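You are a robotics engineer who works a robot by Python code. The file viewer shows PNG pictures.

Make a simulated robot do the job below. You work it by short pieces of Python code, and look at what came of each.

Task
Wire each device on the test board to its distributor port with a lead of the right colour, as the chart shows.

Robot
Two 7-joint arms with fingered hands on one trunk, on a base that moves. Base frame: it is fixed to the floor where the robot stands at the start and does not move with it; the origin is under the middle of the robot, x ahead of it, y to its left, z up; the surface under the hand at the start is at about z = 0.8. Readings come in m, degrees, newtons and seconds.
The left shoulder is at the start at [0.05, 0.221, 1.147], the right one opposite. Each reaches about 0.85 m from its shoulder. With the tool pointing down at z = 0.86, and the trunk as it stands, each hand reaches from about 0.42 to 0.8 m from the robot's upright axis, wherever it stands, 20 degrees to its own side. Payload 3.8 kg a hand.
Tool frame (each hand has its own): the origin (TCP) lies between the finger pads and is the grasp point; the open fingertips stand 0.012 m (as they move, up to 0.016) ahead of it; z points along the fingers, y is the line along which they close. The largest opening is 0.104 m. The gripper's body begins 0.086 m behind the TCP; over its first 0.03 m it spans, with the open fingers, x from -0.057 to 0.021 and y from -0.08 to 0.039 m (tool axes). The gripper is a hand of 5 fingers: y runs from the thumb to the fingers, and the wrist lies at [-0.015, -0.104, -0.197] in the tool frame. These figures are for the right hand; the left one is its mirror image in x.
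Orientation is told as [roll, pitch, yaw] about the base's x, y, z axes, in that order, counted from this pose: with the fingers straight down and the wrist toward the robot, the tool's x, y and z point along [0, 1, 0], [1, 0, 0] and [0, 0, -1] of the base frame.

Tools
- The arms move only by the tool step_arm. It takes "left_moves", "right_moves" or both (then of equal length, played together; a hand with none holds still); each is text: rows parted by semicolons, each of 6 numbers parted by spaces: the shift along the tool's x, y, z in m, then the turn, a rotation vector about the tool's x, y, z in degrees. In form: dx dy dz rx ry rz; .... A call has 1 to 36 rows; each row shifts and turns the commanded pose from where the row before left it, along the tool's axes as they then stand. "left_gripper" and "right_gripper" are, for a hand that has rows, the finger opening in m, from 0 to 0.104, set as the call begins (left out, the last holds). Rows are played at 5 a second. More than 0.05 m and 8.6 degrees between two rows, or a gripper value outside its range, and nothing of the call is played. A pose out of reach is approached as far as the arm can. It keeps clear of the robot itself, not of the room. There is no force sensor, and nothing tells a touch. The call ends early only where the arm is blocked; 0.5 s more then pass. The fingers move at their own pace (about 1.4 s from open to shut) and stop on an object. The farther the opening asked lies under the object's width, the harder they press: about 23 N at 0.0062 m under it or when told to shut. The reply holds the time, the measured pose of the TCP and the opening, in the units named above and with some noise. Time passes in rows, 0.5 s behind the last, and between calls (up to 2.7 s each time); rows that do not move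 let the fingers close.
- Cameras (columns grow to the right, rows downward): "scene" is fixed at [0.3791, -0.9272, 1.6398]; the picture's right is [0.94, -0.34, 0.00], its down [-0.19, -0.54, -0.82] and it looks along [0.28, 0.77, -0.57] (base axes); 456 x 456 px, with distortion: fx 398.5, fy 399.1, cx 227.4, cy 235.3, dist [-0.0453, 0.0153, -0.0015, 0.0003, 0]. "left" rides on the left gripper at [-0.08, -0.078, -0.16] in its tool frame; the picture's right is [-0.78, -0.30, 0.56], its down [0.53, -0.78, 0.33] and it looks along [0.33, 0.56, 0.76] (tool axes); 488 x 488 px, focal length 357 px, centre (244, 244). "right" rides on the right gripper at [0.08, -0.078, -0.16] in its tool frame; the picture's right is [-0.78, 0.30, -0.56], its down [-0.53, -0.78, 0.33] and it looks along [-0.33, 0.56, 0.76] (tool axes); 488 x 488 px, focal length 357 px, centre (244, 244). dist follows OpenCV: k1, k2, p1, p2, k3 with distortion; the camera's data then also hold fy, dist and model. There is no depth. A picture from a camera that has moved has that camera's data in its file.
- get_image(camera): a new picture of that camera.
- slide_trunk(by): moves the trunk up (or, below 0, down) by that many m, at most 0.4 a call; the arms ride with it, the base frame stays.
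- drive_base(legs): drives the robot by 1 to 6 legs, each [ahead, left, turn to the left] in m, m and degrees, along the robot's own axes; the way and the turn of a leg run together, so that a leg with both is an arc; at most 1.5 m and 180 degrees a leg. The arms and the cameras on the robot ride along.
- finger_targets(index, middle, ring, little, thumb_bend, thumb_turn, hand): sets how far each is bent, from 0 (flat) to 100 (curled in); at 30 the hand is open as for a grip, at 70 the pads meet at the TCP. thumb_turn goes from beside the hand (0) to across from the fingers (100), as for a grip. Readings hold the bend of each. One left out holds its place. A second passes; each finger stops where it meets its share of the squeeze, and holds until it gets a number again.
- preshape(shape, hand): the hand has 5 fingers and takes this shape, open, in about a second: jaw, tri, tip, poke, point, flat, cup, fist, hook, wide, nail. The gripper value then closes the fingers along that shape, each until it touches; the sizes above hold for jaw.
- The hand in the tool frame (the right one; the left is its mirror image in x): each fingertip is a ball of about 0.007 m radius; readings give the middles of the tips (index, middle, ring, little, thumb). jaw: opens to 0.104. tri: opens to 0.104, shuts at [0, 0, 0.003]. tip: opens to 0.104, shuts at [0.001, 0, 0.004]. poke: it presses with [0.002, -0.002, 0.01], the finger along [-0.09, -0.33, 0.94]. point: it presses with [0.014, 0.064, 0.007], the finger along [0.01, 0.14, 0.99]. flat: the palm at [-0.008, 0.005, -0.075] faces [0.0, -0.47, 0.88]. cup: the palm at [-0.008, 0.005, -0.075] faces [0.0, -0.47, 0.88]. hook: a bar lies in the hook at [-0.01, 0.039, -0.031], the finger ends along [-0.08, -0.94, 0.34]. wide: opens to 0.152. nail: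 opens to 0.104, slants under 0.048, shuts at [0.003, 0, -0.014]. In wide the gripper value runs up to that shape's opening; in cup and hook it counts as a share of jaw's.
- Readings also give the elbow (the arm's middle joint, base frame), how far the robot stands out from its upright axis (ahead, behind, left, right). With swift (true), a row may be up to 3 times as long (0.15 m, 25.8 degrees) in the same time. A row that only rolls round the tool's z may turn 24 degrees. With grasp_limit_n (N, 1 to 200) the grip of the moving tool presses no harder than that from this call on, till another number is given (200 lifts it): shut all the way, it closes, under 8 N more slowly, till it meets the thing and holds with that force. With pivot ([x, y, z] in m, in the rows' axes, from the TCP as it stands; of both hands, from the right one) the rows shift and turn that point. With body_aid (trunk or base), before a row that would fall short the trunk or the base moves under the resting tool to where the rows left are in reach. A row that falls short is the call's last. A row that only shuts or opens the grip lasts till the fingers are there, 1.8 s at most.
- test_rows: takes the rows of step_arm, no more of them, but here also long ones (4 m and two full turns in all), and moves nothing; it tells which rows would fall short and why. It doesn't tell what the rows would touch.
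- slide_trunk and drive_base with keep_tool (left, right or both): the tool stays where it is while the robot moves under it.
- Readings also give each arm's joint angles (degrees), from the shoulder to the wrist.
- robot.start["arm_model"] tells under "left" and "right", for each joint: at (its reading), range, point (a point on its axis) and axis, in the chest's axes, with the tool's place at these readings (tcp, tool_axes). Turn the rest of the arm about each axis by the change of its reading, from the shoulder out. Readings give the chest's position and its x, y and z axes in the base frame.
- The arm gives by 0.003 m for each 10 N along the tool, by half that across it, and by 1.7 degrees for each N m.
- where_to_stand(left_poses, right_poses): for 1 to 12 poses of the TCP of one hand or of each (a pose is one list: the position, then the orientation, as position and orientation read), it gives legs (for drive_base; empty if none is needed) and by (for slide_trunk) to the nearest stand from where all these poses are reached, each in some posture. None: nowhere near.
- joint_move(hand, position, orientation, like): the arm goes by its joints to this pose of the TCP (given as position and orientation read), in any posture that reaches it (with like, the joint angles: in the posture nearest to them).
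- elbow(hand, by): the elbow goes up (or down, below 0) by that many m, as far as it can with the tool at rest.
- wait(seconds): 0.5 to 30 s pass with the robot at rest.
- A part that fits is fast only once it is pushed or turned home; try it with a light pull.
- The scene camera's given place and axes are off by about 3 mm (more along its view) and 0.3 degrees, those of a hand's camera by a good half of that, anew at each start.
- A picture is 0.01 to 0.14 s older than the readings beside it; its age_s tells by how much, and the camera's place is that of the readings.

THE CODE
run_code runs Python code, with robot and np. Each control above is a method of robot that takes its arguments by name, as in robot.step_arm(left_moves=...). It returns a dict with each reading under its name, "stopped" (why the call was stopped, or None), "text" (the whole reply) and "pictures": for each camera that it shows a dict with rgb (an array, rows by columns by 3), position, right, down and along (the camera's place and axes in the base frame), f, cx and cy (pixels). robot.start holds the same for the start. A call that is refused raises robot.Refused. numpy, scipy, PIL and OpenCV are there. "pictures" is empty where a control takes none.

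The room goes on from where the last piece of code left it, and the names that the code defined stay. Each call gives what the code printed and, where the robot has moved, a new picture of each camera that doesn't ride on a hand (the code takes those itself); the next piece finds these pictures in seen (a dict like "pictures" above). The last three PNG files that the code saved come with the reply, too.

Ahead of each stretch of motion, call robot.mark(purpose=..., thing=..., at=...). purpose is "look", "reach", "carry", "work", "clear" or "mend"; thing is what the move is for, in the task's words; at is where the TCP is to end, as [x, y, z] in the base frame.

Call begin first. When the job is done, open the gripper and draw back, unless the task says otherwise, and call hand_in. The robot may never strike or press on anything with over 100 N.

Request:
begin()

```text
The code runs in /workdir/runs/start0.
clock: 0.0
left_position: [0.4427, 0.1796, 1.3471]
left_orientation: [0.0, 0.0, 0.0]
left_opening: 0.1035
left_shape: jaw
left_bend: [30.0, 30.0, 30.0, 30.0, 30.0, 97.0]
left_fingertips: [[-0.0057, 0.0577, 0.0032], [0.011, 0.0586, 0.0047], [0.0285, 0.0601, -0.0007], [0.0428, 0.0575, -0.0187], [-0.0009, -0.0588, 0.0021]]
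left_joint angles: [133.6, 40.0, -63.7, 86.8, 87.2, -115.2, 45.9]
left_elbow: [0.2385, 0.3877, 1.2964]
right_position: [0.4823, -0.2086, 1.3458]
right_orientation: [0.0, 0.0, 0.0]
right_opening: 0.1035
right_shape: jaw
right_bend: [30.0, 30.0, 30.0, 30.0, 30.0, 97.0]
right_fingertips: [[0.0061, 0.0578, 0.0023], [-0.0111, 0.0592, 0.0045], [-0.0275, 0.0587, 0.0003], [-0.0434, 0.0571, -0.0191], [-0.0003, -0.0598, 0.0014]]
right_joint angles: [128.0, 38.4, -58.8, 79.8, -101.1, 115.1, -142.6]
right_elbow: [0.256, -0.382, 1.2821]
trunk travel left (down, up): [-0.225, 0.231]
robot x, y, heading: [-0.0004, 0.0008, 0.1]
stands out: [0.559, 0.321, 0.466, 0.461]
chest position: [0.0108, -0.0003, 1.1519]
chest axes: [[0.99, 0.0, -0.1411], [0.0, 1.0, 0.0], [0.1411, 0.0, 0.99]]
at 0 s; pictures: scene
```

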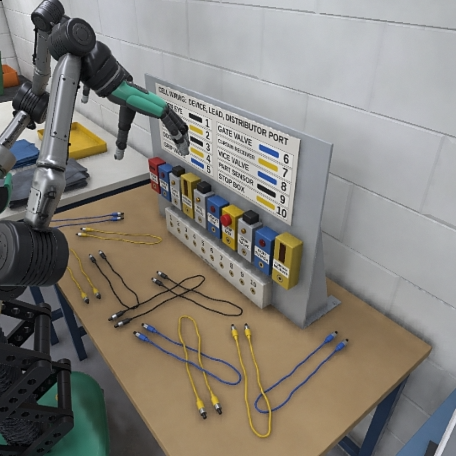

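```python
from PIL import Image
import cv2, json
print(robot.start.keys())
print(robot.start['text'])
print(robot.start['arm_model'])
for c in ['scene','left','right']:
    r=robot.get_image(camera=c)
    p=r['pictures'][c]
    print(c,{k:v for k,v in p.items() if k!='rgb'})
    Image.fromarray(p['rgb']).resize((p['rgb'].shape[1]*2,p['rgb'].shape[0]*2),Image.LANCZOS).save(f'{c}0.png')
print(r.keys())
print([m for m in dir(robot) if not m.startswith('_')])
```

```text
dict_keys(['stopped', 'text', 'clock', 'left_position', 'left_orientation', 'left_opening', 'left_shape', 'left_bend', 'left_fingertips', 'left_joint angles', 'left_elbow', 'right_position', 'right_orientation', 'right_opening', 'right_shape', 'right_bend', 'right_fingertips', 'right_joint angles', 'right_elbow', 'trunk travel left (down, up)', 'robot x, y, heading', 'stands out', 'chest position', 'chest axes', 'pictures', 'arm_model'])
clock: 0.0
left_position: [0.4427, 0.1796, 1.3471]
left_orientation: [0.0, 0.0, 0.0]
left_opening: 0.1035
left_shape: jaw
left_bend: [30.0, 30.0, 30.0, 30.0, 30.0, 97.0]
left_fingertips: [[-0.0057, 0.0577, 0.0032], [0.011, 0.0586, 0.0047], [0.0285, 0.0601, -0.0007], [0.0428, 0.0575, -0.0187], [-0.0009, -0.0588, 0.0021]]
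left_joint angles: [133.6, 40.0, -63.7, 86.8, 87.2, -115.2, 45.9]
left_elbow: [0.2385, 0.3877, 1.2964]
right_position: [0.4823, -0.2086, 1.3458]
right_orientation: [0.0, 0.0, 0.0]
right_opening: 0.1035
right_shape: jaw
right_bend: [30.0, 30.0, 30.0, 30.0, 30.0, 97.0]
right_fingertips: [[0.0061, 0.0578, 0.0023], [-0.0111, 0.0592, 0.0045], [-0.0275, 0.0587, 0.0003], [-0.0434, 0.0571, -0.0191], [-0.0003, -0.0598, 0.0014]]
right_joint angles: [128.0, 38.4, -58.8, 79.8, -101.1, 115.1, -142.6]
right_elbow: [0.256, -0.382, 1.2821]
trunk travel left (down, up): [-0.225, 0.231]
robot x, y, heading: [-0.0004, 0.0008, 0.1]
stands out: [0.559, 0.321, 0.466, 0.461]
chest position: [0.0108, -0.0003, 1.1519]
chest axes: [[0.99, 0.0, -0.1411], [0.0, 1.0, 0.0], [0.1411, 0.0, 0.99]]
{'left': {'at': [133.57, 39.97, -63.73, 86.75, 87.19, -115.17, 45.93], 'range': [[-66.0, 170.0], [-23.0, 147.0], [-147.0, 147.0], [2.0, 144.0], [-164.0, 164.0], [-115.0, 115.0], [-172.0, 172.0]], 'point': [[0.0397, 0.1521, 0.0002], [0.0397, 0.2211, 0.0002], [0.0883, 0.2774, 0.0465], [0.2051, 0.3883, 0.1757], [0.2364, 0.3403, 0.2685], [0.2684, 0.1954, 0.435], [0.3073, 0.1953, 0.3961]], 'axis': [[0.0, -1.0, 0.0], [-0.6894, 0.0, 0.7244], [-0.5552, -0.6423, -0.5284], [0.8241, -0.3392, -0.4536], [-0.1435, 0.6498, -0.7465], [-0.5069, -0.696, -0.5085], [-0.7083, 0.0001, 0.7059]], 'slides': [False, False, False, False, False, False, False], 'tcp': [0.3995, 0.1803, 0.2544], 'tool_axes': [[-0.0004, 1.0, -0.0006], [0.99, 0.0005, 0.1408], [0.1408, -0.0005, -0.99]]}, 'right': {'at': [128.01, 38.35, -58.85, 79.79, -101.12, 115.09, -142.58], 'range': [[-66.0, 170.0], [-23.0, 147.0], [-147.0, 147.0], [2.0, 144.0], [-164.0, 164.0], [-115.0, 115.0], [-172.0, 172.0]], 'point': [[0.0397, -0.1521, 0.0002], [0.0397, -0.2211, 0.0002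], [0.0938, -0.2755, 0.0425], [0.223, -0.3824, 0.163], [0.2623, -0.3463, 0.2581], [0.3086, -0.2235, 0.4384], [0.3475, -0.2235, 0.3996]], 'axis': [[0.0, -1.0, 0.0], [0.616, 0.0, -0.7878], [0.6178, -0.6205, 0.483], [-0.78, -0.4057, 0.4764], [0.2076, 0.5505, 0.8086], [-0.4288, 0.7942, -0.4306], [0.7083, -0.0003, -0.7059]], 'slides': [False, False, False, False, False, False, False], 'tcp': [0.4398, -0.2086, 0.2579], 'tool_axes': [[0.0002, 1.0, -0.0003], [0.99, -0.0002, 0.1408], [0.1408, -0.0003, -0.99]]}}
scene {'position': array([ 0.3791, -0.9272,  1.6398]), 'right': array([ 0.9408, -0.3389,  0.    ]), 'down': array([-0.1933, -0.5364, -0.8215]), 'along': array([ 0.2785,  0.7729, -0.5702]), 'f': 398.5, 'cx': 227.4, 'cy': 235.3, 'fy': 399.1, 'dist': array([-0.0453,  0.0153, -0.0015,  0.0003,  0.    ]), 'model': 'radial', 'age_s': 0.106}
left {'position': array([0.3652, 0.0993, 1.5083]), 'right': array([-0.2964, -0.777 , -0.5553]), 'down': array([-0.7778,  0.5338, -0.3318]), 'along': array([ 0.5542,  0.3336, -0.7626]), 'f': 356.7, 'cx': 244.0, 'cy': 244.0, 'age_s': 0.033}
right {'position': array([ 0.4075, -0.1283,  1.5057]), 'right': array([ 0.2965, -0.7768,  0.5557]), 'down': array([-0.7778, -0.5341, -0.3315]), 'along': array([ 0.5542, -0.3338, -0.7625]), 'f': 356.7, 'cx': 244.0, 'cy': 244.0, 'age_s': 0.015}
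dict_keys(['stopped', 'text', 'taken', 'pictures'])
['Refused', 'start']
at 0 s; pictures: scene0.png, left0.png, right0.png
```

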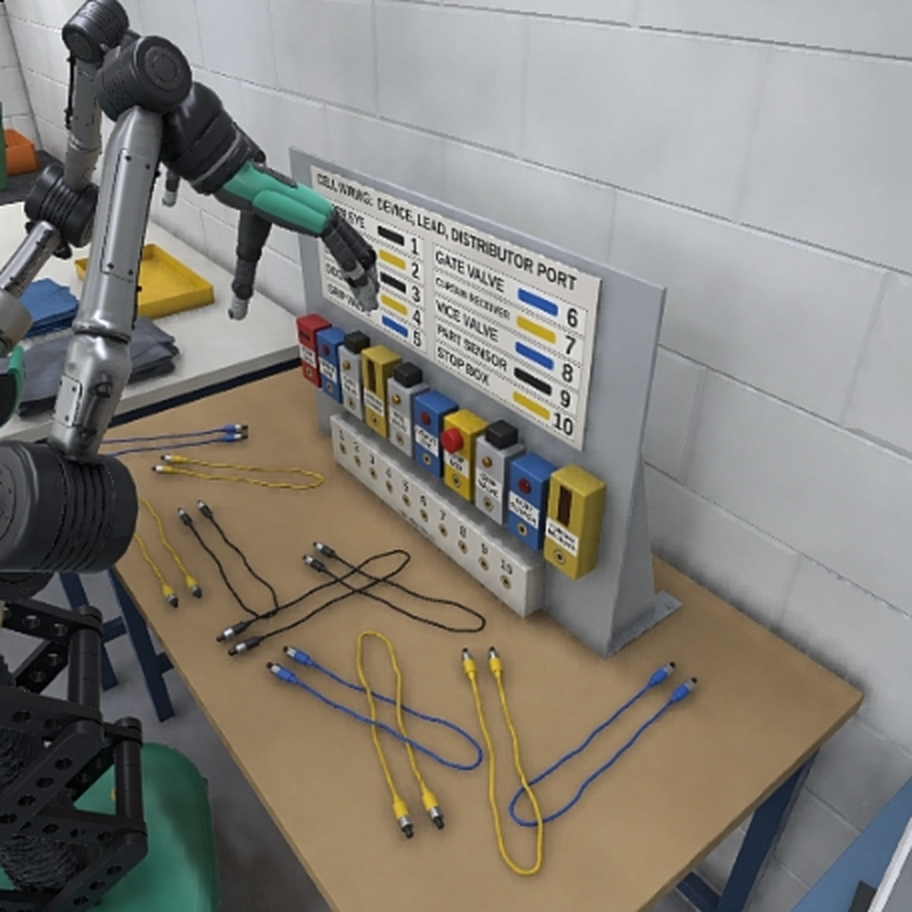

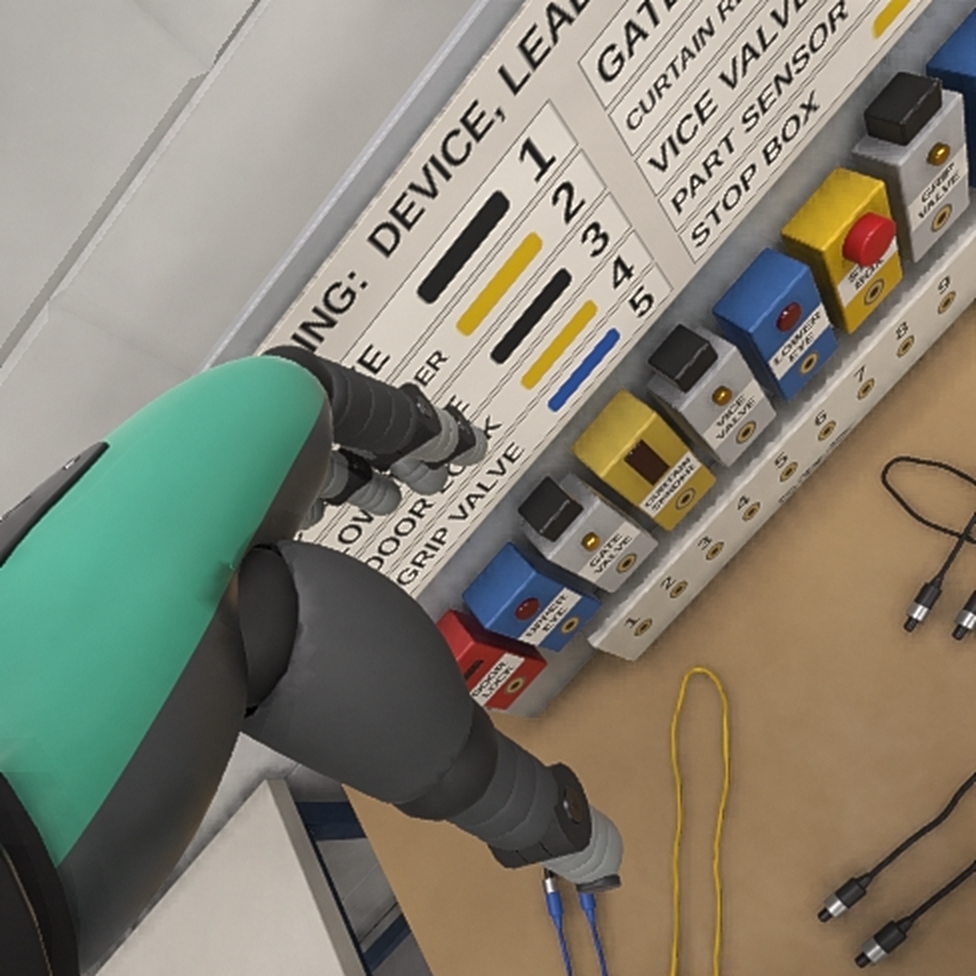

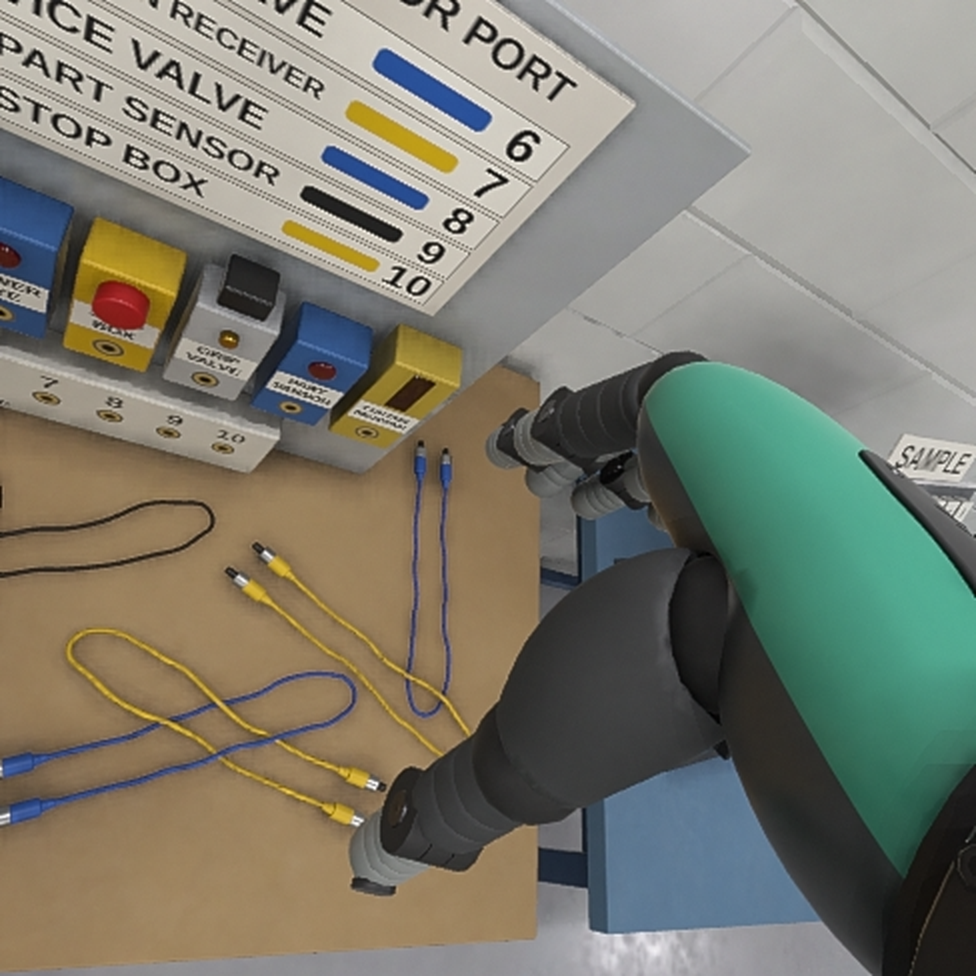

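```python
def grab(c,n=1):
    ims=[]
    for i in range(n):
        p=robot.get_image(camera=c)['pictures'][c]
        ims.append(p['rgb'].astype(np.float32))
    p=dict(p); p['rgb']=np.clip(np.mean(ims,0),0,255).astype(np.uint8); p['avg']=np.mean(ims,0)
    return p
def crop(p,x0,y0,x1,y1,s,name,grid=None):
    from PIL import ImageDraw
    im=Image.fromarray(p['rgb']).crop((x0,y0,x1,y1)).resize(((x1-x0)*s,(y1-y0)*s),Image.BICUBIC)
    if grid:
        d=ImageDraw.Draw(im)
        for x in range((x0//grid+1)*grid,x1,grid):
            d.line([((x-x0+.5)*s,0),((x-x0+.5)*s,8)],fill=(255,0,0)); d.text(((x-x0+.5)*s+2,8),str(x),fill=(255,0,0))
        for y in range((y0//grid+1)*grid,y1,grid):
            d.line([(0,(y-y0+.5)*s),(8,(y-y0+.5)*s)],fill=(255,0,0)); d.text((10,(y-y0+.5)*s-5),str(y),fill=(255,0,0))
    im.save(name)
    return im
S0=grab('scene',8);L0=grab('left',8);R0=grab('right',8)
print(robot.get_image(camera='scene')['text'])
crop(S0,130,140,330,340,5,'a.png',20)
crop(L0,200,30,488,370,4,'b.png',20)
crop(R0,0,70,260,330,4,'c.png',20)
```

```text
taken
at 0 s; pictures: a.png, b.png, c.png
```

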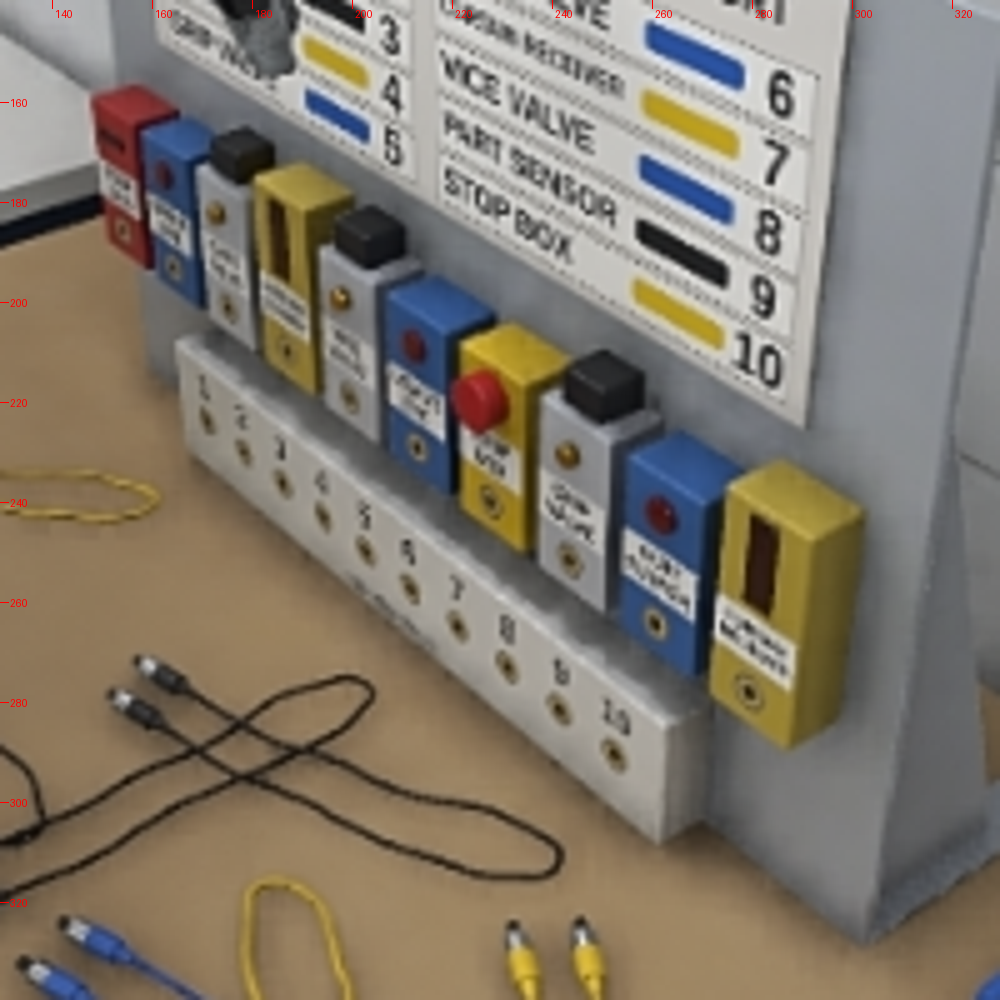

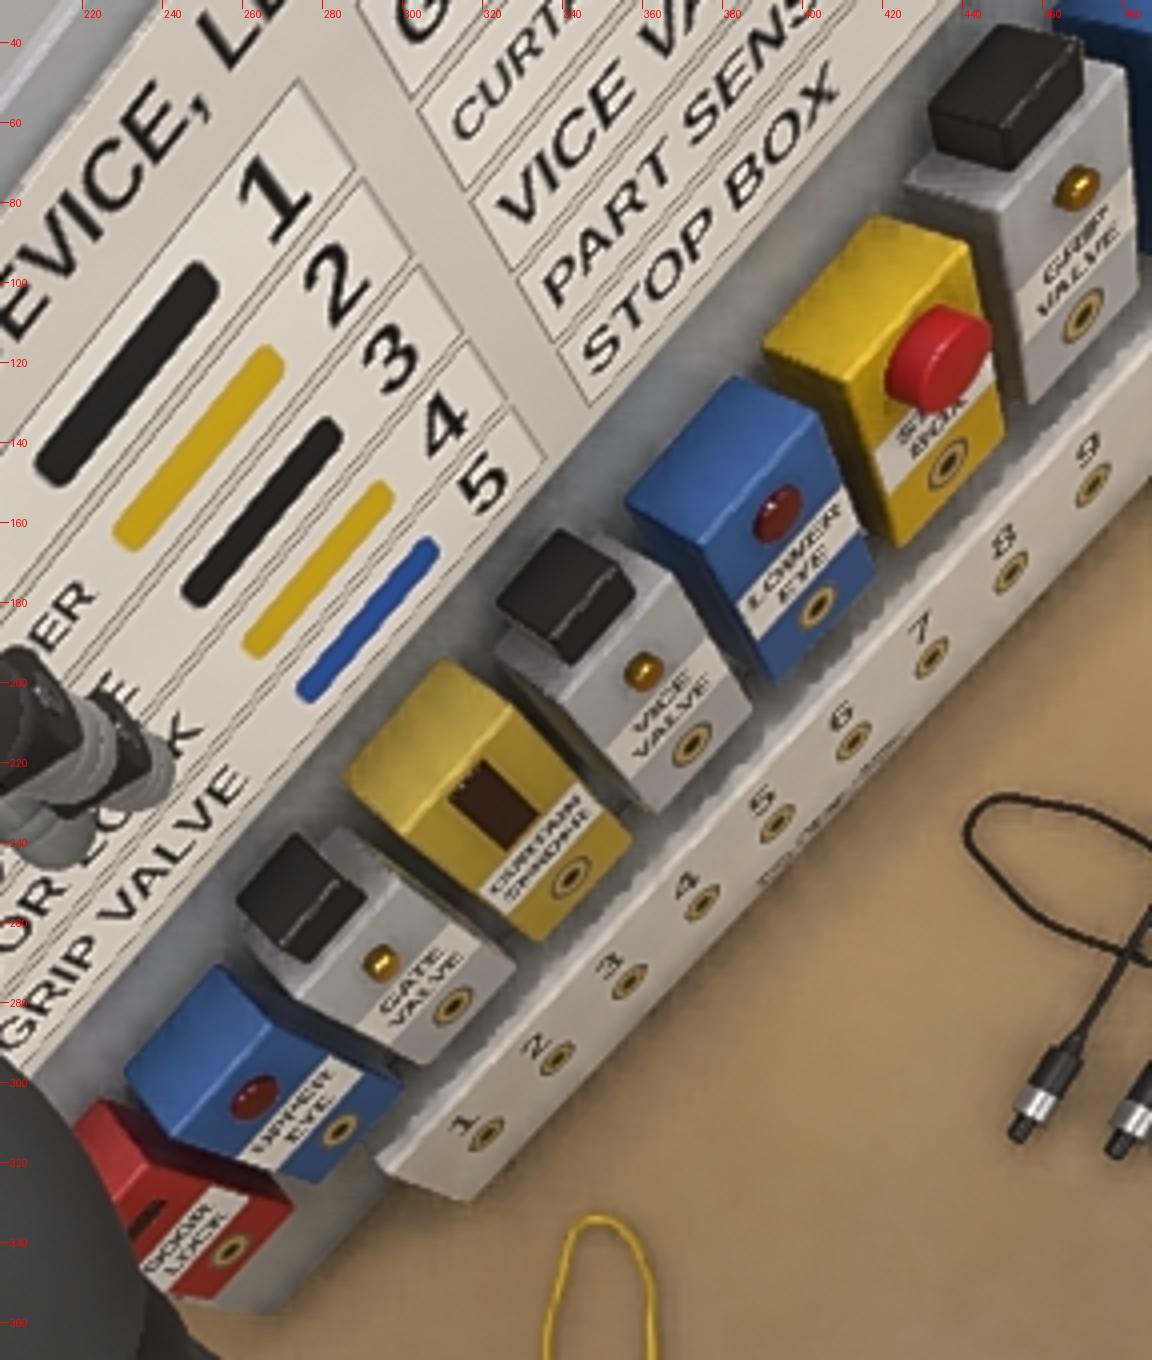

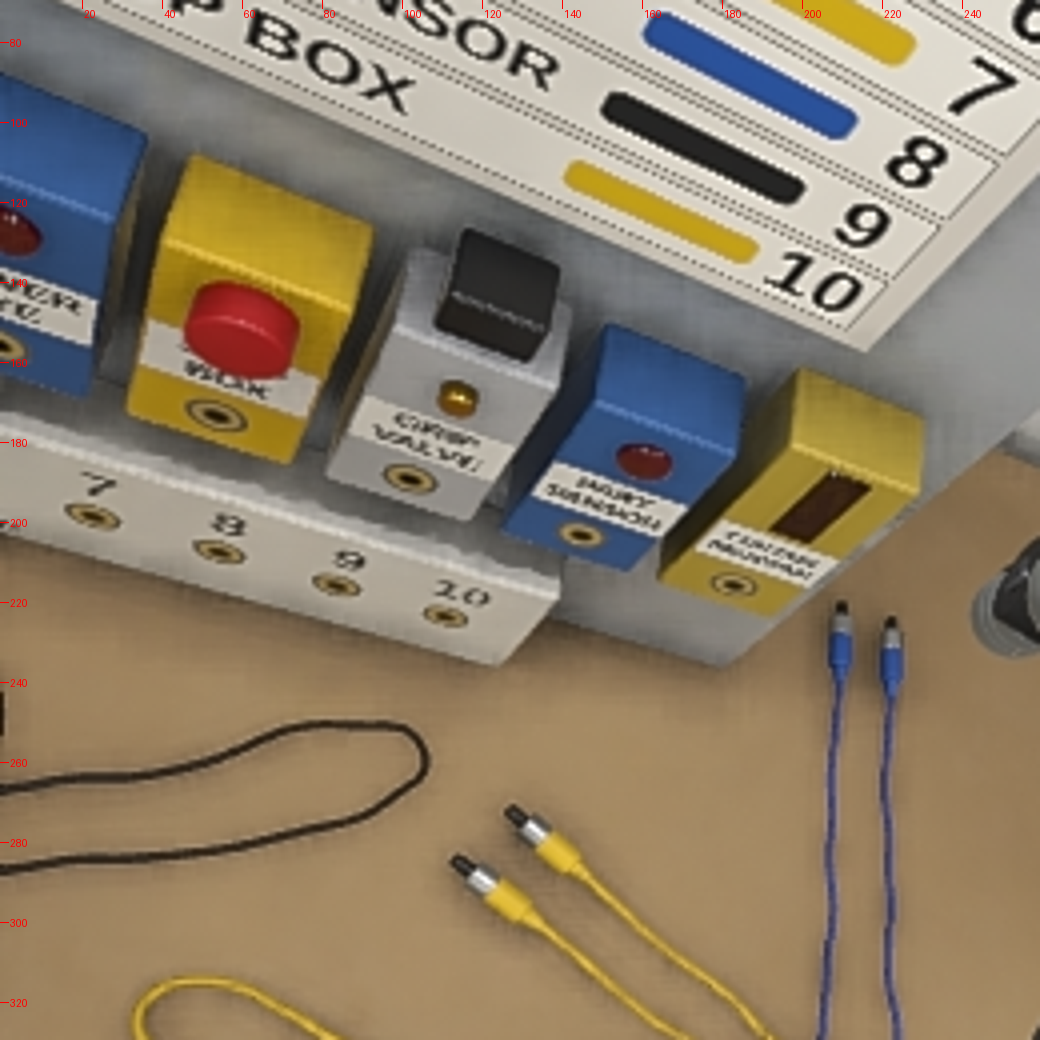

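```python
from scipy.spatial.transform import Rotation as Rot
from scipy.optimize import least_squares
np.set_printoptions(precision=4,suppress=True,linewidth=160)
def camR(p): return np.array([p['right'],p['down'],p['along']],float)
def Kd(p):
    if 'dist' in p: return np.array([[p['f'],0,p['cx']],[0,p['fy'],p['cy']],[0,0,1]]),np.array(p['dist'],float)
    return np.array([[p['f'],0,p['cx']-.5],[0,p['f'],p['cy']-.5],[0,0,1]]),np.zeros(5)
def proj(p,X):
    X=np.atleast_2d(np.array(X,float)); Xc=(X-p['position'])@camR(p).T
    K,d=Kd(p)
    uv,_=cv2.projectPoints(Xc,np.zeros(3),np.zeros(3),K,d)
    return uv.reshape(-1,2)
def ray(p,uv):
    K,d=Kd(p)
    n=cv2.undistortPoints(np.array(uv,float).reshape(-1,1,2),K,d).reshape(-1,2)
    v=np.c_[n,np.ones(len(n))]@camR(p)
    return v/np.linalg.norm(v,axis=1,keepdims=True)
def onplane(p,uv,ax,val):
    v=ray(p,uv); t=(val-p['position'][ax])/v[:,ax]
    return p['position']+v*t[:,None]
def tri(obs):
    A=np.zeros((3,3));b=np.zeros(3)
    for p,uv in obs:
        v=ray(p,uv)[0];M=np.eye(3)-np.outer(v,v);A+=M;b+=M@p['position']
    X=np.linalg.solve(A,b)
    return X,[np.round(proj(p,X)[0]-uv,2) for p,uv in obs]
def darkc(p,uv,r=2.2):
    g=p['avg'].mean(2) if 'avg' in p else p['rgb'].astype(float).mean(2)
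    u,v=uv
    for it in range(6):
        ys,xs=np.mgrid[int(v)-5:int(v)+7,int(u)-5:int(u)+7]
        ys=np.clip(ys,0,g.shape[0]-1);xs=np.clip(xs,0,g.shape[1]-1)
        G=g[ys,xs]; m=np.hypot(xs-u,ys-v)<=r
        w=np.clip((G[m].min()*.35+G[m].max()*.65)-G,0,None)*m
        u=(w*xs).sum()/w.sum();v=(w*ys).sum()/w.sum()
    return np.array([u,v])
def cc(x0,y0,s,pts): return [np.array([x0+x/s-.5,y0+y/s-.5]) for x,y in pts]
Sd=cc(130,140,5,[(124,232),(174,268),(229,307),(287,351),(350,397),(418,448),(491,502),(570,560),(655,624),(749,692)])
Sp=cc(130,140,5,[(208,420),(244,451),(283,482),(323,515),(365,551),(410,589),(457,626),(507,667),(560,709),(614,754)])
Ld=cc(200,30,4,[(230,1251),(340,1130),(453,1005),(571,877),(692,745),(817,607),(948,464),(1083,315)])
Lp=cc(200,30,4,[(487,1135),(557,1059),(629,981),(702,903),(777,823),(853,741),(931,657),(1011,572),(1093,484)])
Rd=cc(0,70,4,[(215,415),(410,479),(581,535),(733,585)])
Rp=cc(0,70,4,[(93,516),(219,551),(336,585),(445,616)])
obsD=[[(S0,darkc(S0,Sd[i],1.8))] for i in range(10)];obsP=[[(S0,darkc(S0,Sp[i],1.8))] for i in range(10)]
for i,u in enumerate(Ld): obsD[i].append((L0,darkc(L0,u)))
for i,u in enumerate(Lp): obsP[i].append((L0,darkc(L0,u)))
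for i,u in enumerate(Rd): obsD[6+i].append((R0,darkc(R0,u)))
for i,u in enumerate(Rp): obsP[6+i].append((R0,darkc(R0,u)))
for o in obsD+obsP: print(*tri(o))
crop(S0,30,195,200,345,6,'a.png',20)
crop(S0,120,300,360,450,5,'b.png',20)
crop(L0,250,310,488,488,5,'c.png',20)
```

```text
[0.5649 0.3796 0.9633] [array([ 0.97, -0.55]), array([1.25, 2.01])]
[0.5894 0.3109 0.9637] [array([ 0.55, -0.32]), array([0.72, 1.08])]
[0.6127 0.2428 0.9632] [array([ 0.46, -0.28]), array([0.61, 0.87])]
[0.636  0.1739 0.9633] [array([ 0.37, -0.23]), array([0.5 , 0.67])]
[0.6583 0.1057 0.9633] [array([ 0.45, -0.3 ]), array([0.63, 0.81])]
[0.6812 0.0371 0.9629] [array([ 0.44, -0.32]), array([0.63, 0.78])]
[ 0.7047 -0.0299  0.9636] [array([ 0.6 , -0.83]), array([-0.74,  1.04]), array([0.63, 2.02])]
[ 0.7273 -0.0984  0.9637] [array([ 0.63, -0.83]), array([-0.79,  1.05]), array([0.41, 1.83])]
[ 0.7514 -0.1647  0.9607] [array([ 0.71, -0.57]), array([-0.76,  1.19])]
[ 0.7746 -0.2332  0.9603] [array([ 0.7 , -0.58]), array([-0.68,  1.08])]
[0.5987 0.2858 0.8479] [array([ 0.39, -0.19]), array([0.43, 0.67])]
[0.6147 0.2382 0.8473] [array([ 0.37, -0.19]), array([0.42, 0.62])]
[0.6301 0.1902 0.8483] [array([ 0.39, -0.22]), array([0.46, 0.66])]
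[0.6461 0.1431 0.8476] [array([ 0.41, -0.24]), array([0.5 , 0.68])]
[0.6615 0.0951 0.8484] [array([ 0.41, -0.25]), array([0.51, 0.67])]
[0.6775 0.0475 0.8481] [array([ 0.43, -0.28]), array([0.55, 0.69])]
[0.6943 0.0016 0.8483] [array([ 0.57, -0.68]), array([-0.71,  0.75]), array([0.55, 1.76])]
[ 0.7104 -0.0459  0.8479] [array([ 0.58, -0.66]), array([-0.72,  0.65]), array([0.33, 1.66])]
[ 0.7258 -0.0937  0.8484] [array([ 0.61, -0.74]), array([-0.8 ,  0.89]), array([0.46, 1.64])]
[ 0.7432 -0.1384  0.8449] [array([ 0.68, -0.47]), array([-0.69,  1.03])]
at 0 s; pictures: a.png, b.png, c.png
```

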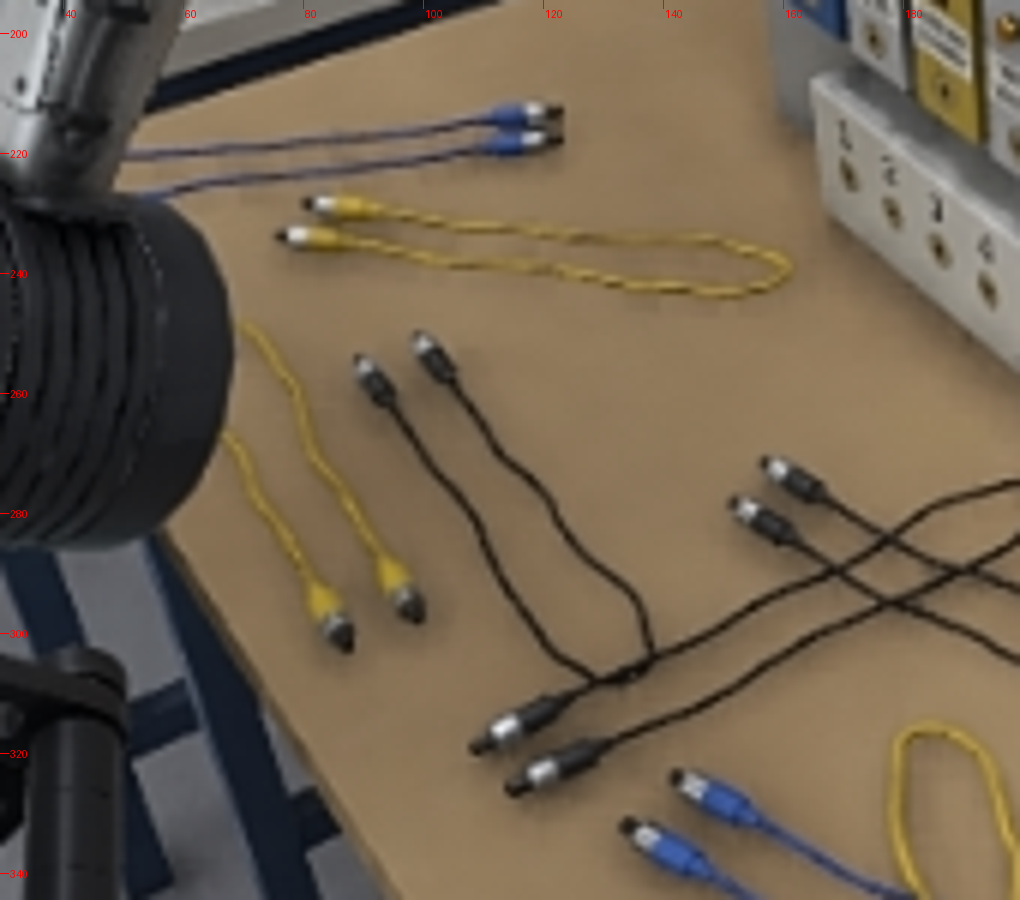

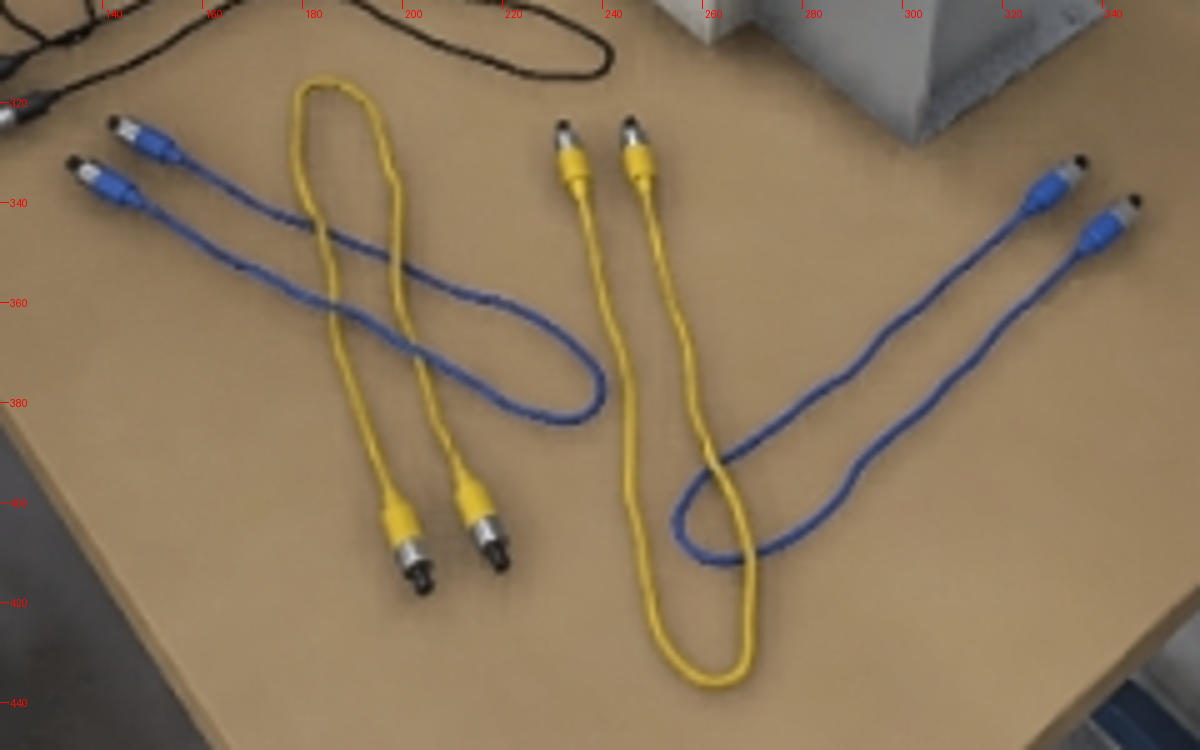

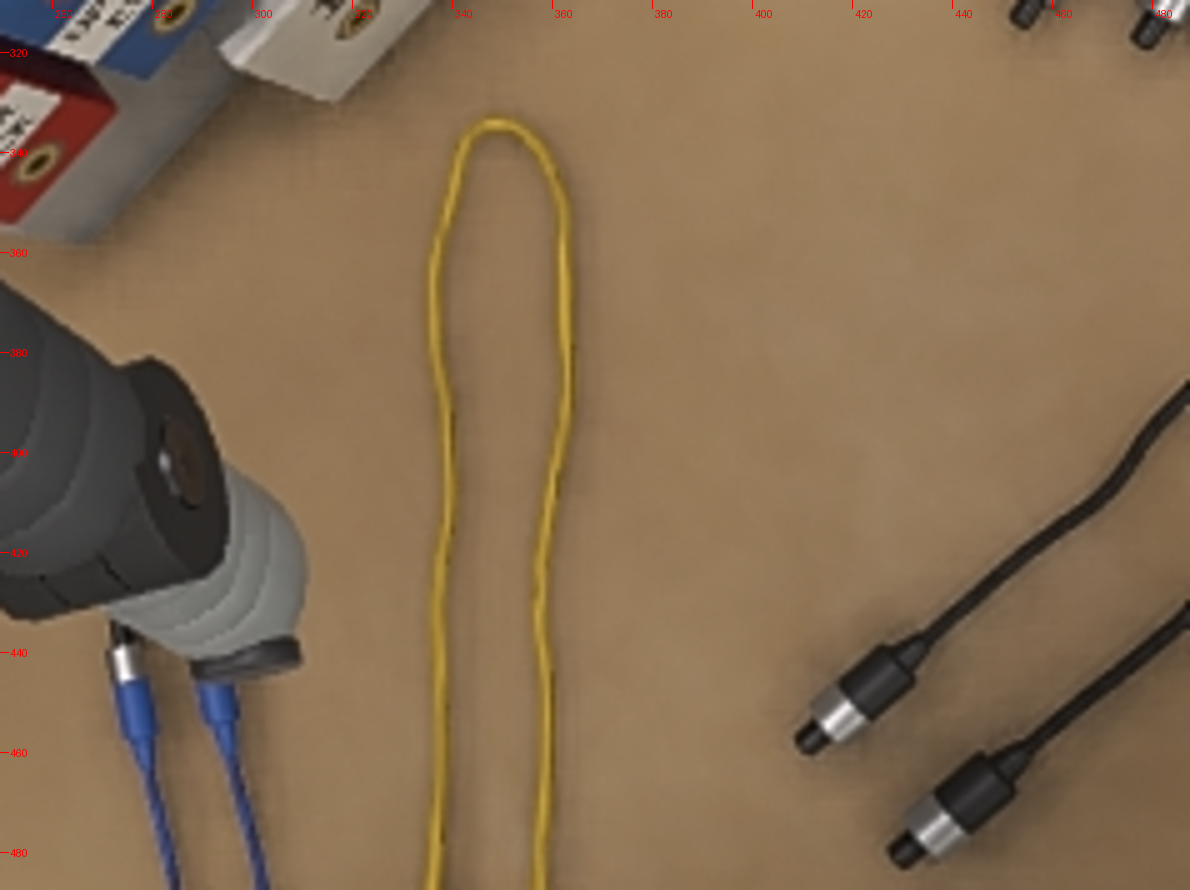

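```python
from PIL import ImageDraw
def ortho(p,x0,x1,y0,y1,z,res,name=None,grid=0.05):
    # image up = +x, image left = +y
    H=int((x1-x0)/res);W=int((y1-y0)/res)
    xs=x1-(np.arange(H)+.5)*res; ys=y1-(np.arange(W)+.5)*res
    X,Y=np.meshgrid(xs,ys,indexing='ij')
    P=np.c_[X.ravel(),Y.ravel(),np.full(X.size,z)]
    Xc=(P-p['position'])@camR(p).T
    K,d=Kd(p); a=Xc[:,0]/Xc[:,2];b=Xc[:,1]/Xc[:,2];r2=a*a+b*b
    k=1+d[0]*r2+d[1]*r2*r2
    u=K[0,0]*(a*k+2*d[2]*a*b+d[3]*(r2+2*a*a))+K[0,2];v=K[1,1]*(b*k+d[2]*(r2+2*b*b)+2*d[3]*a*b)+K[1,2]
    u[Xc[:,2]<=0]=-99
    im=cv2.remap(p['rgb'],u.reshape(H,W).astype(np.float32),v.reshape(H,W).astype(np.float32),cv2.INTER_CUBIC)
    if name:
        I=Image.fromarray(im);dr=ImageDraw.Draw(I)
        for x in np.arange(np.ceil(x0/grid)*grid,x1,grid):
            r=(x1-x)/res; dr.line([(0,r),(10,r)],fill=(255,0,0)); dr.text((12,r-5),f'{x:.2f}',fill=(255,0,0))
            for y in np.arange(np.ceil(y0/grid)*grid,y1,grid):
                c=(y1-y)/res; dr.line([(c-2,r),(c+2,r)],fill=(255,255,255));dr.line([(c,r-2),(c,r+2)],fill=(255,255,255))
        for y in np.arange(np.ceil(y0/grid)*grid,y1,grid):
            c=(y1-y)/res; dr.line([(c,0),(c,10)],fill=(255,0,0)); dr.text((c-12,12),f'{y:.2f}',fill=(255,0,0))
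        I.save(name)
    return im
# table height from plugs
for nm,o in [('y1',[(S0,cc(120,300,5,[(563,122)])[0]),(R0,cc(0,70,4,[(453,860)])[0])]),
  ('y2',[(S0,cc(120,300,5,[(630,120)])[0]),(R0,cc(0,70,4,[(508,811)])[0])]),
  ('b1',[(S0,cc(120,300,5,[(1085,158)])[0]),(R0,cc(0,70,4,[(842,603)])[0])]),
  ('k1',[(S0,cc(30,195,6,[(418,333)])[0]),(L0,cc(250,310,5,[(803,746)])[0])]),
  ('k2',[(S0,cc(30,195,6,[(358,356)])[0]),(L0,cc(250,310,5,[(897,857)])[0])])]:
    print(nm,*tri(o))
ortho(S0,0.15,0.95,-0.7,0.7,0.806,0.001,'a.png')
ortho(L0,0.15,0.95,-0.7,0.7,0.806,0.001,'b.png')
ortho(R0,0.15,0.95,-0.7,0.7,0.806,0.001,'c.png');
```

```text
y1 [ 0.6547 -0.2055  0.8035] [array([ 0.56, -0.31]), array([-0.52,  0.77])]
y2 [ 0.6907 -0.2165  0.8032] [array([ 0.57, -0.34]), array([-0.52,  0.77])]
b1 [ 0.9156 -0.3282  0.8037] [array([ 0.61, -0.54]), array([-0.49,  0.75])]
k1 [0.334 0.267 0.808] [array([ 0.2 , -0.02]), array([0.18, 0.4 ])]
k2 [0.2996 0.2563 0.8079] [array([ 0.31, -0.03]), array([0.32, 0.69])]
at 0 s; pictures: a.png, b.png, c.png
```

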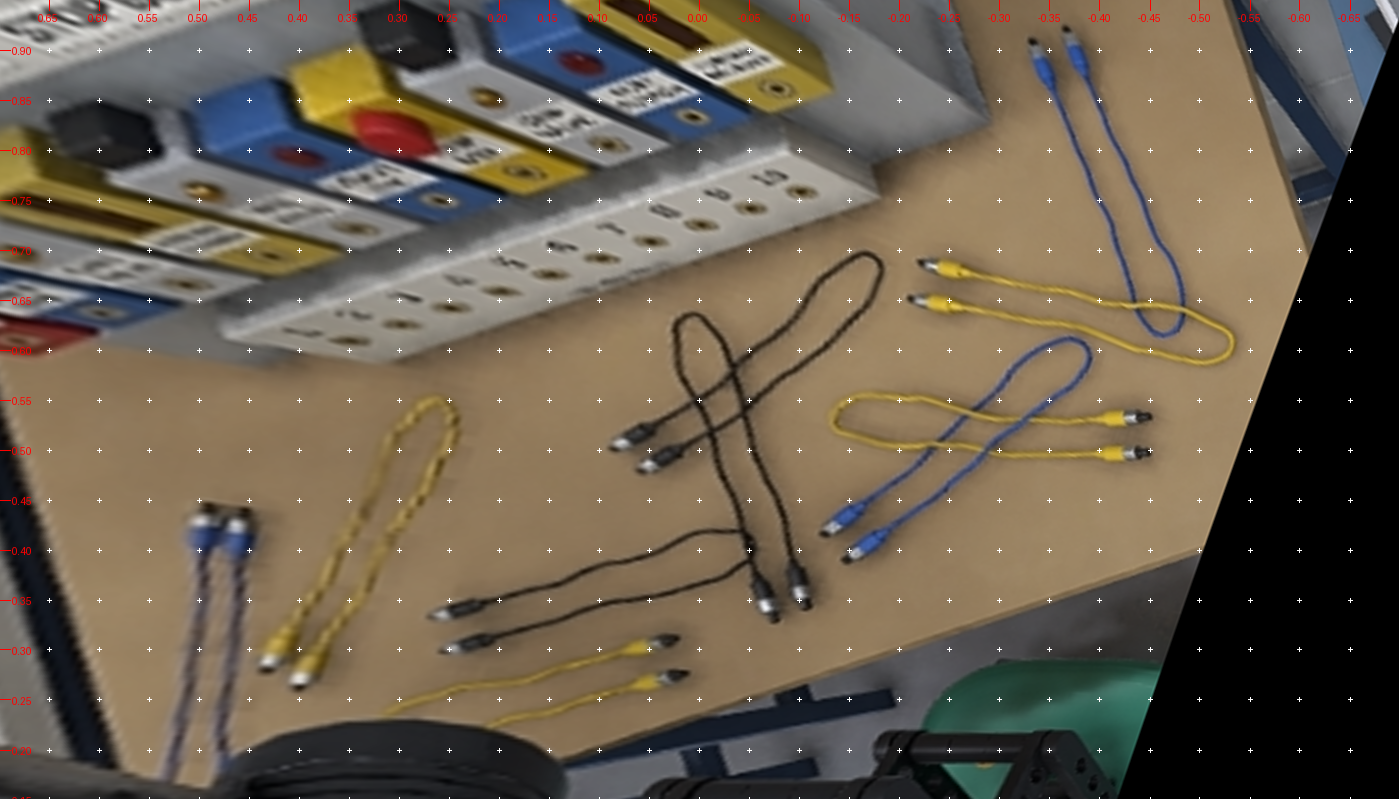

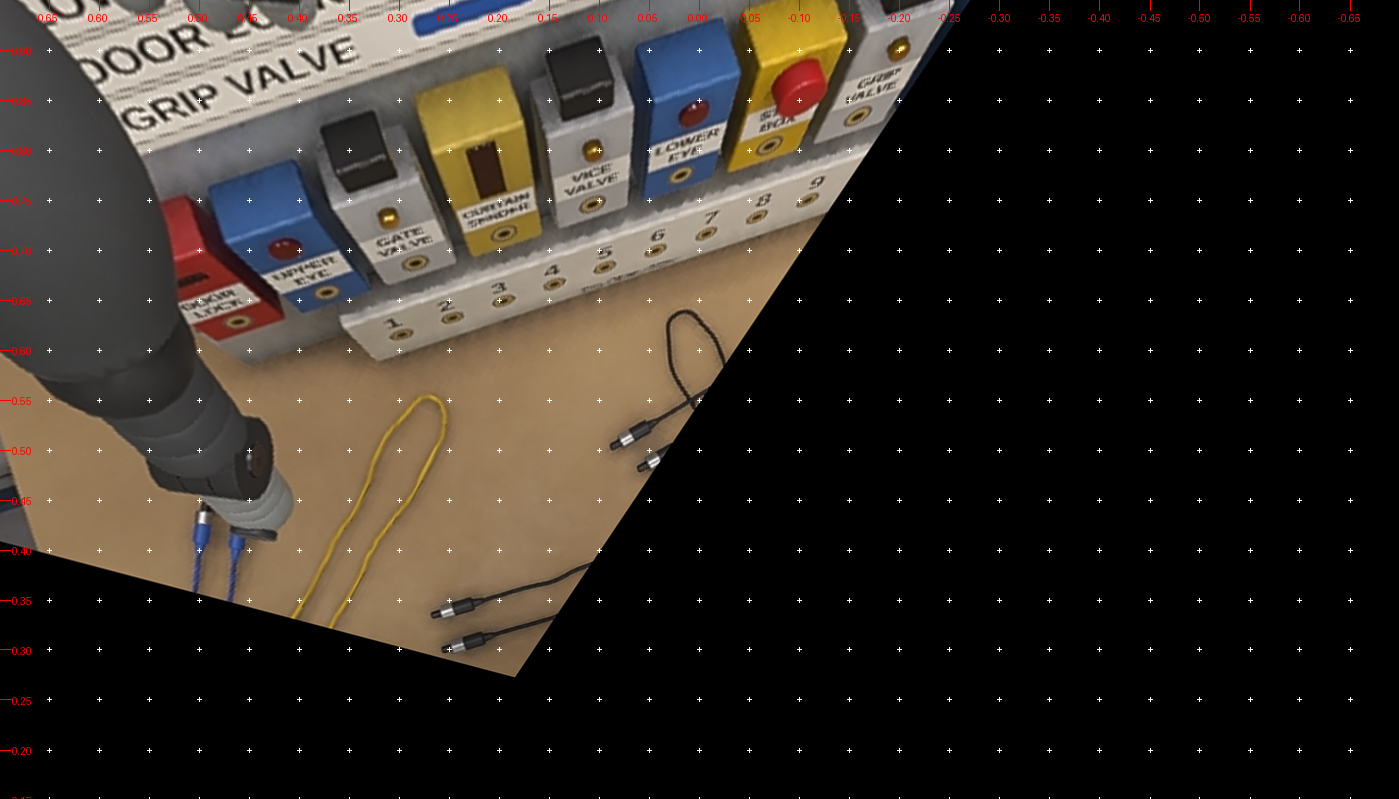

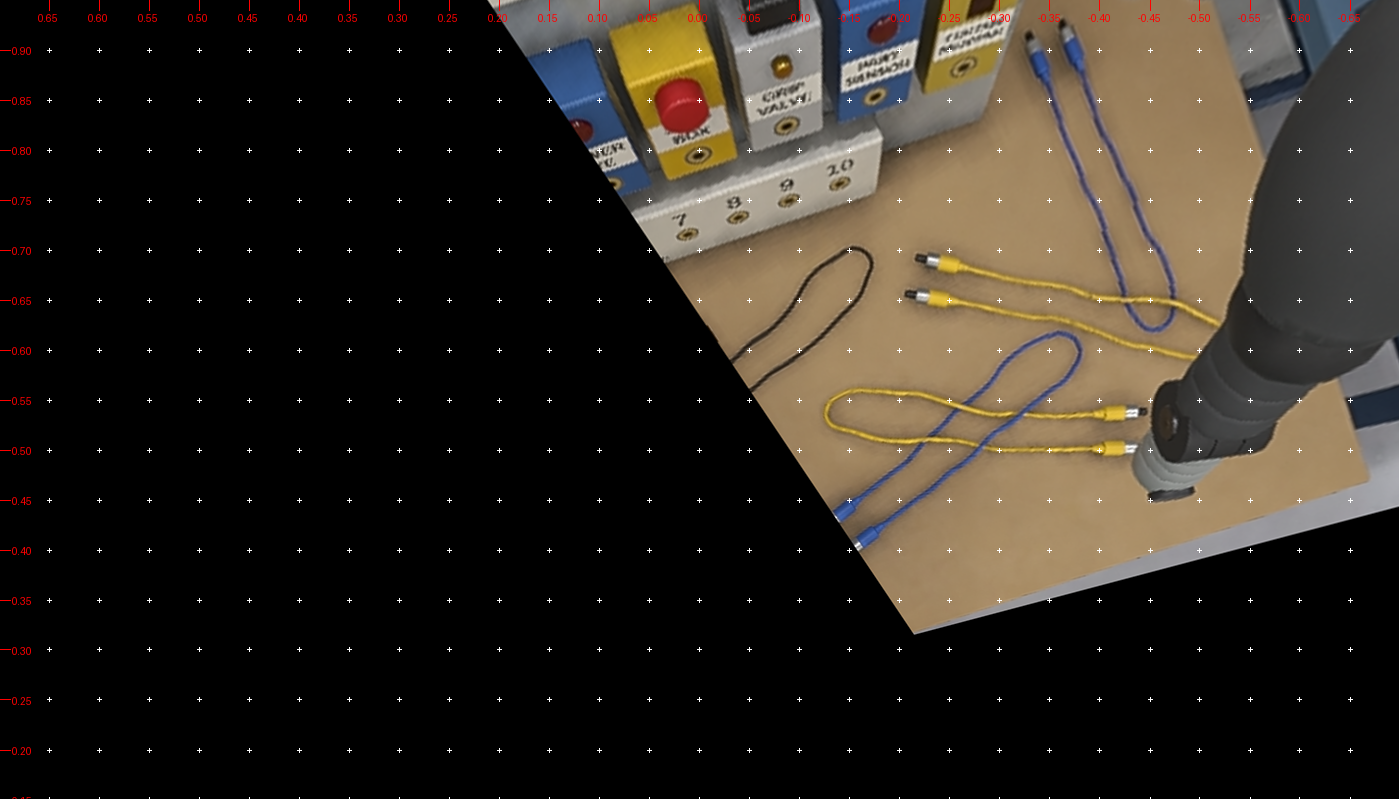

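```python
AM=robot.start['arm_model']
R0tool=np.array([[0,1,0],[1,0,0],[0,0,-1]],float).T
def ori2R(o): return Rot.from_euler('xyz',o,degrees=True).as_matrix()@R0tool
def R2ori(R): return Rot.from_matrix(R@R0tool.T).as_euler('xyz',degrees=True)
def Rz(d): return Rot.from_euler('z',d,degrees=True).as_matrix()
def rod(a,t):
    K=np.array([[0,-a[2],a[1]],[a[2],0,-a[0]],[-a[1],a[0],0]]);return np.eye(3)+np.sin(t)*K+(1-np.cos(t))*K@K
class Arm:
    def __init__(s,h):
        m=AM[h];s.h=h;s.q0=np.array(m['at']);s.P=np.array(m['point']);s.A=np.array(m['axis']);s.A/=np.linalg.norm(s.A,axis=1,keepdims=True)
        s.lo,s.hi=np.array(m['range']).T;s.t=np.array(m['tcp']);U,_,V=np.linalg.svd(np.array(m['tool_axes']).T);s.R=U@V
    def fk(s,q):
        R=np.eye(3);p=np.zeros(3);Ps=[];As=[]
        for i in range(7):
            Ps.append(R@s.P[i]+p);As.append(R@s.A[i])
            r=rod(s.A[i],np.radians(q[i]-s.q0[i]));p=p+R@(s.P[i]-r@s.P[i]);R=R@r
        return R@s.t+p,R@s.R,np.array(Ps),np.array(As)
ARM={h:Arm(h) for h in ['left','right']}
for h in ARM:
    a=ARM[h];t,R,Ps,As=a.fk(np.zeros(7));print(h,'zero pose\n',Ps,'\n',As,'\n',t,'\n',R)
    t,R,Ps,As=a.fk(a.q0);print('wrist pts in tool',(Ps[4:]-t)@R,As[6]@R)
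for c in (L0,R0): print(proj(S0,c['position']))
print(robot.test_rows(right_moves='0 0 0.3 0 0 0; 0 0 0 0 0 70'))
print(robot.where_to_stand(right_poses=[[0.342,0.238,0.81,0,0,16]]))
crop(S0,20,0,220,200,5,'a.png',20)
```

```text
left zero pose
 [[ 0.0397  0.1521  0.0002]
 [ 0.0397  0.2211  0.0002]
 [ 0.0398  0.2211 -0.0874]
 [ 0.0694  0.2211 -0.2917]
 [ 0.0397  0.2211 -0.3967]
 [ 0.0398  0.2211 -0.6197]
 [ 0.0398  0.2209 -0.6747]] 
 [[ 0.     -1.      0.    ]
 [ 1.      0.      0.0002]
 [-0.0002  0.0001  1.    ]
 [-0.     -1.      0.0001]
 [-0.0002  0.0002  1.    ]
 [-0.     -1.      0.0003]
 [-0.0002  0.0002  1.    ]] 
 [ 0.0046  0.2059 -0.8401] 
 [[-0.      0.7988 -0.6017]
 [ 1.     -0.0001 -0.0002]
 [-0.0003 -0.6017 -0.7988]]
wrist pts in tool [[ 0.1601 -0.1594 -0.037 ]
 [ 0.015  -0.1044 -0.1973]
 [ 0.015  -0.0713 -0.1533]] [-0.     -0.6019 -0.7986]
right zero pose
 [[ 0.0397 -0.1521  0.0002]
 [ 0.0397 -0.2211  0.0002]
 [ 0.0397 -0.2212 -0.0874]
 [ 0.0694 -0.2212 -0.2918]
 [ 0.0397 -0.2212 -0.3967]
 [ 0.0398 -0.2212 -0.6197]
 [ 0.0398 -0.2213 -0.6746]] 
 [[ 0.     -1.      0.    ]
 [-1.      0.     -0.0002]
 [ 0.0002 -0.0001 -1.    ]
 [-0.0001 -1.      0.0001]
 [ 0.0002 -0.     -1.    ]
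 [-0.0001 -1.      0.    ]
 [ 0.0001 -0.     -1.    ]] 
 [ 0.0046 -0.2063 -0.84  ] 
 [[ 0.      0.7986 -0.6018]
 [ 1.     -0.0001 -0.0001]
 [-0.0001 -0.6018 -0.7986]]
wrist pts in tool [[-0.1377 -0.1757 -0.0251]
 [-0.015  -0.1045 -0.1972]
 [-0.015  -0.0714 -0.1533]] [0.0001 0.6019 0.7986]
[[63.6386 35.1004]]
[[90.5789 53.1949]]
{'stopped': None, 'text': 'every row is in reach\nright fingertips at the last pose, as now bent (base frame): [[0.508, -0.261, 1.043], [0.493, -0.268, 1.042], [0.477, -0.274, 1.046], [0.462, -0.277, 1.065], [0.463, -0.153, 1.044]]', 'every row is in reach': '', 'right fingertips at the last pose, as now bent (base frame)': [[0.508, -0.261, 1.043], [0.493, -0.268, 1.042], [0.477, -0.274, 1.046], [0.462, -0.277, 1.065], [0.463, -0.153, 1.044]], 'pictures': {}}
{'stopped': None, 'text': 'legs: []\nby: 0.0', 'legs': [], 'by': 0.0, 'pictures': {}}
at 0 s; pictures: scene, a.png
```

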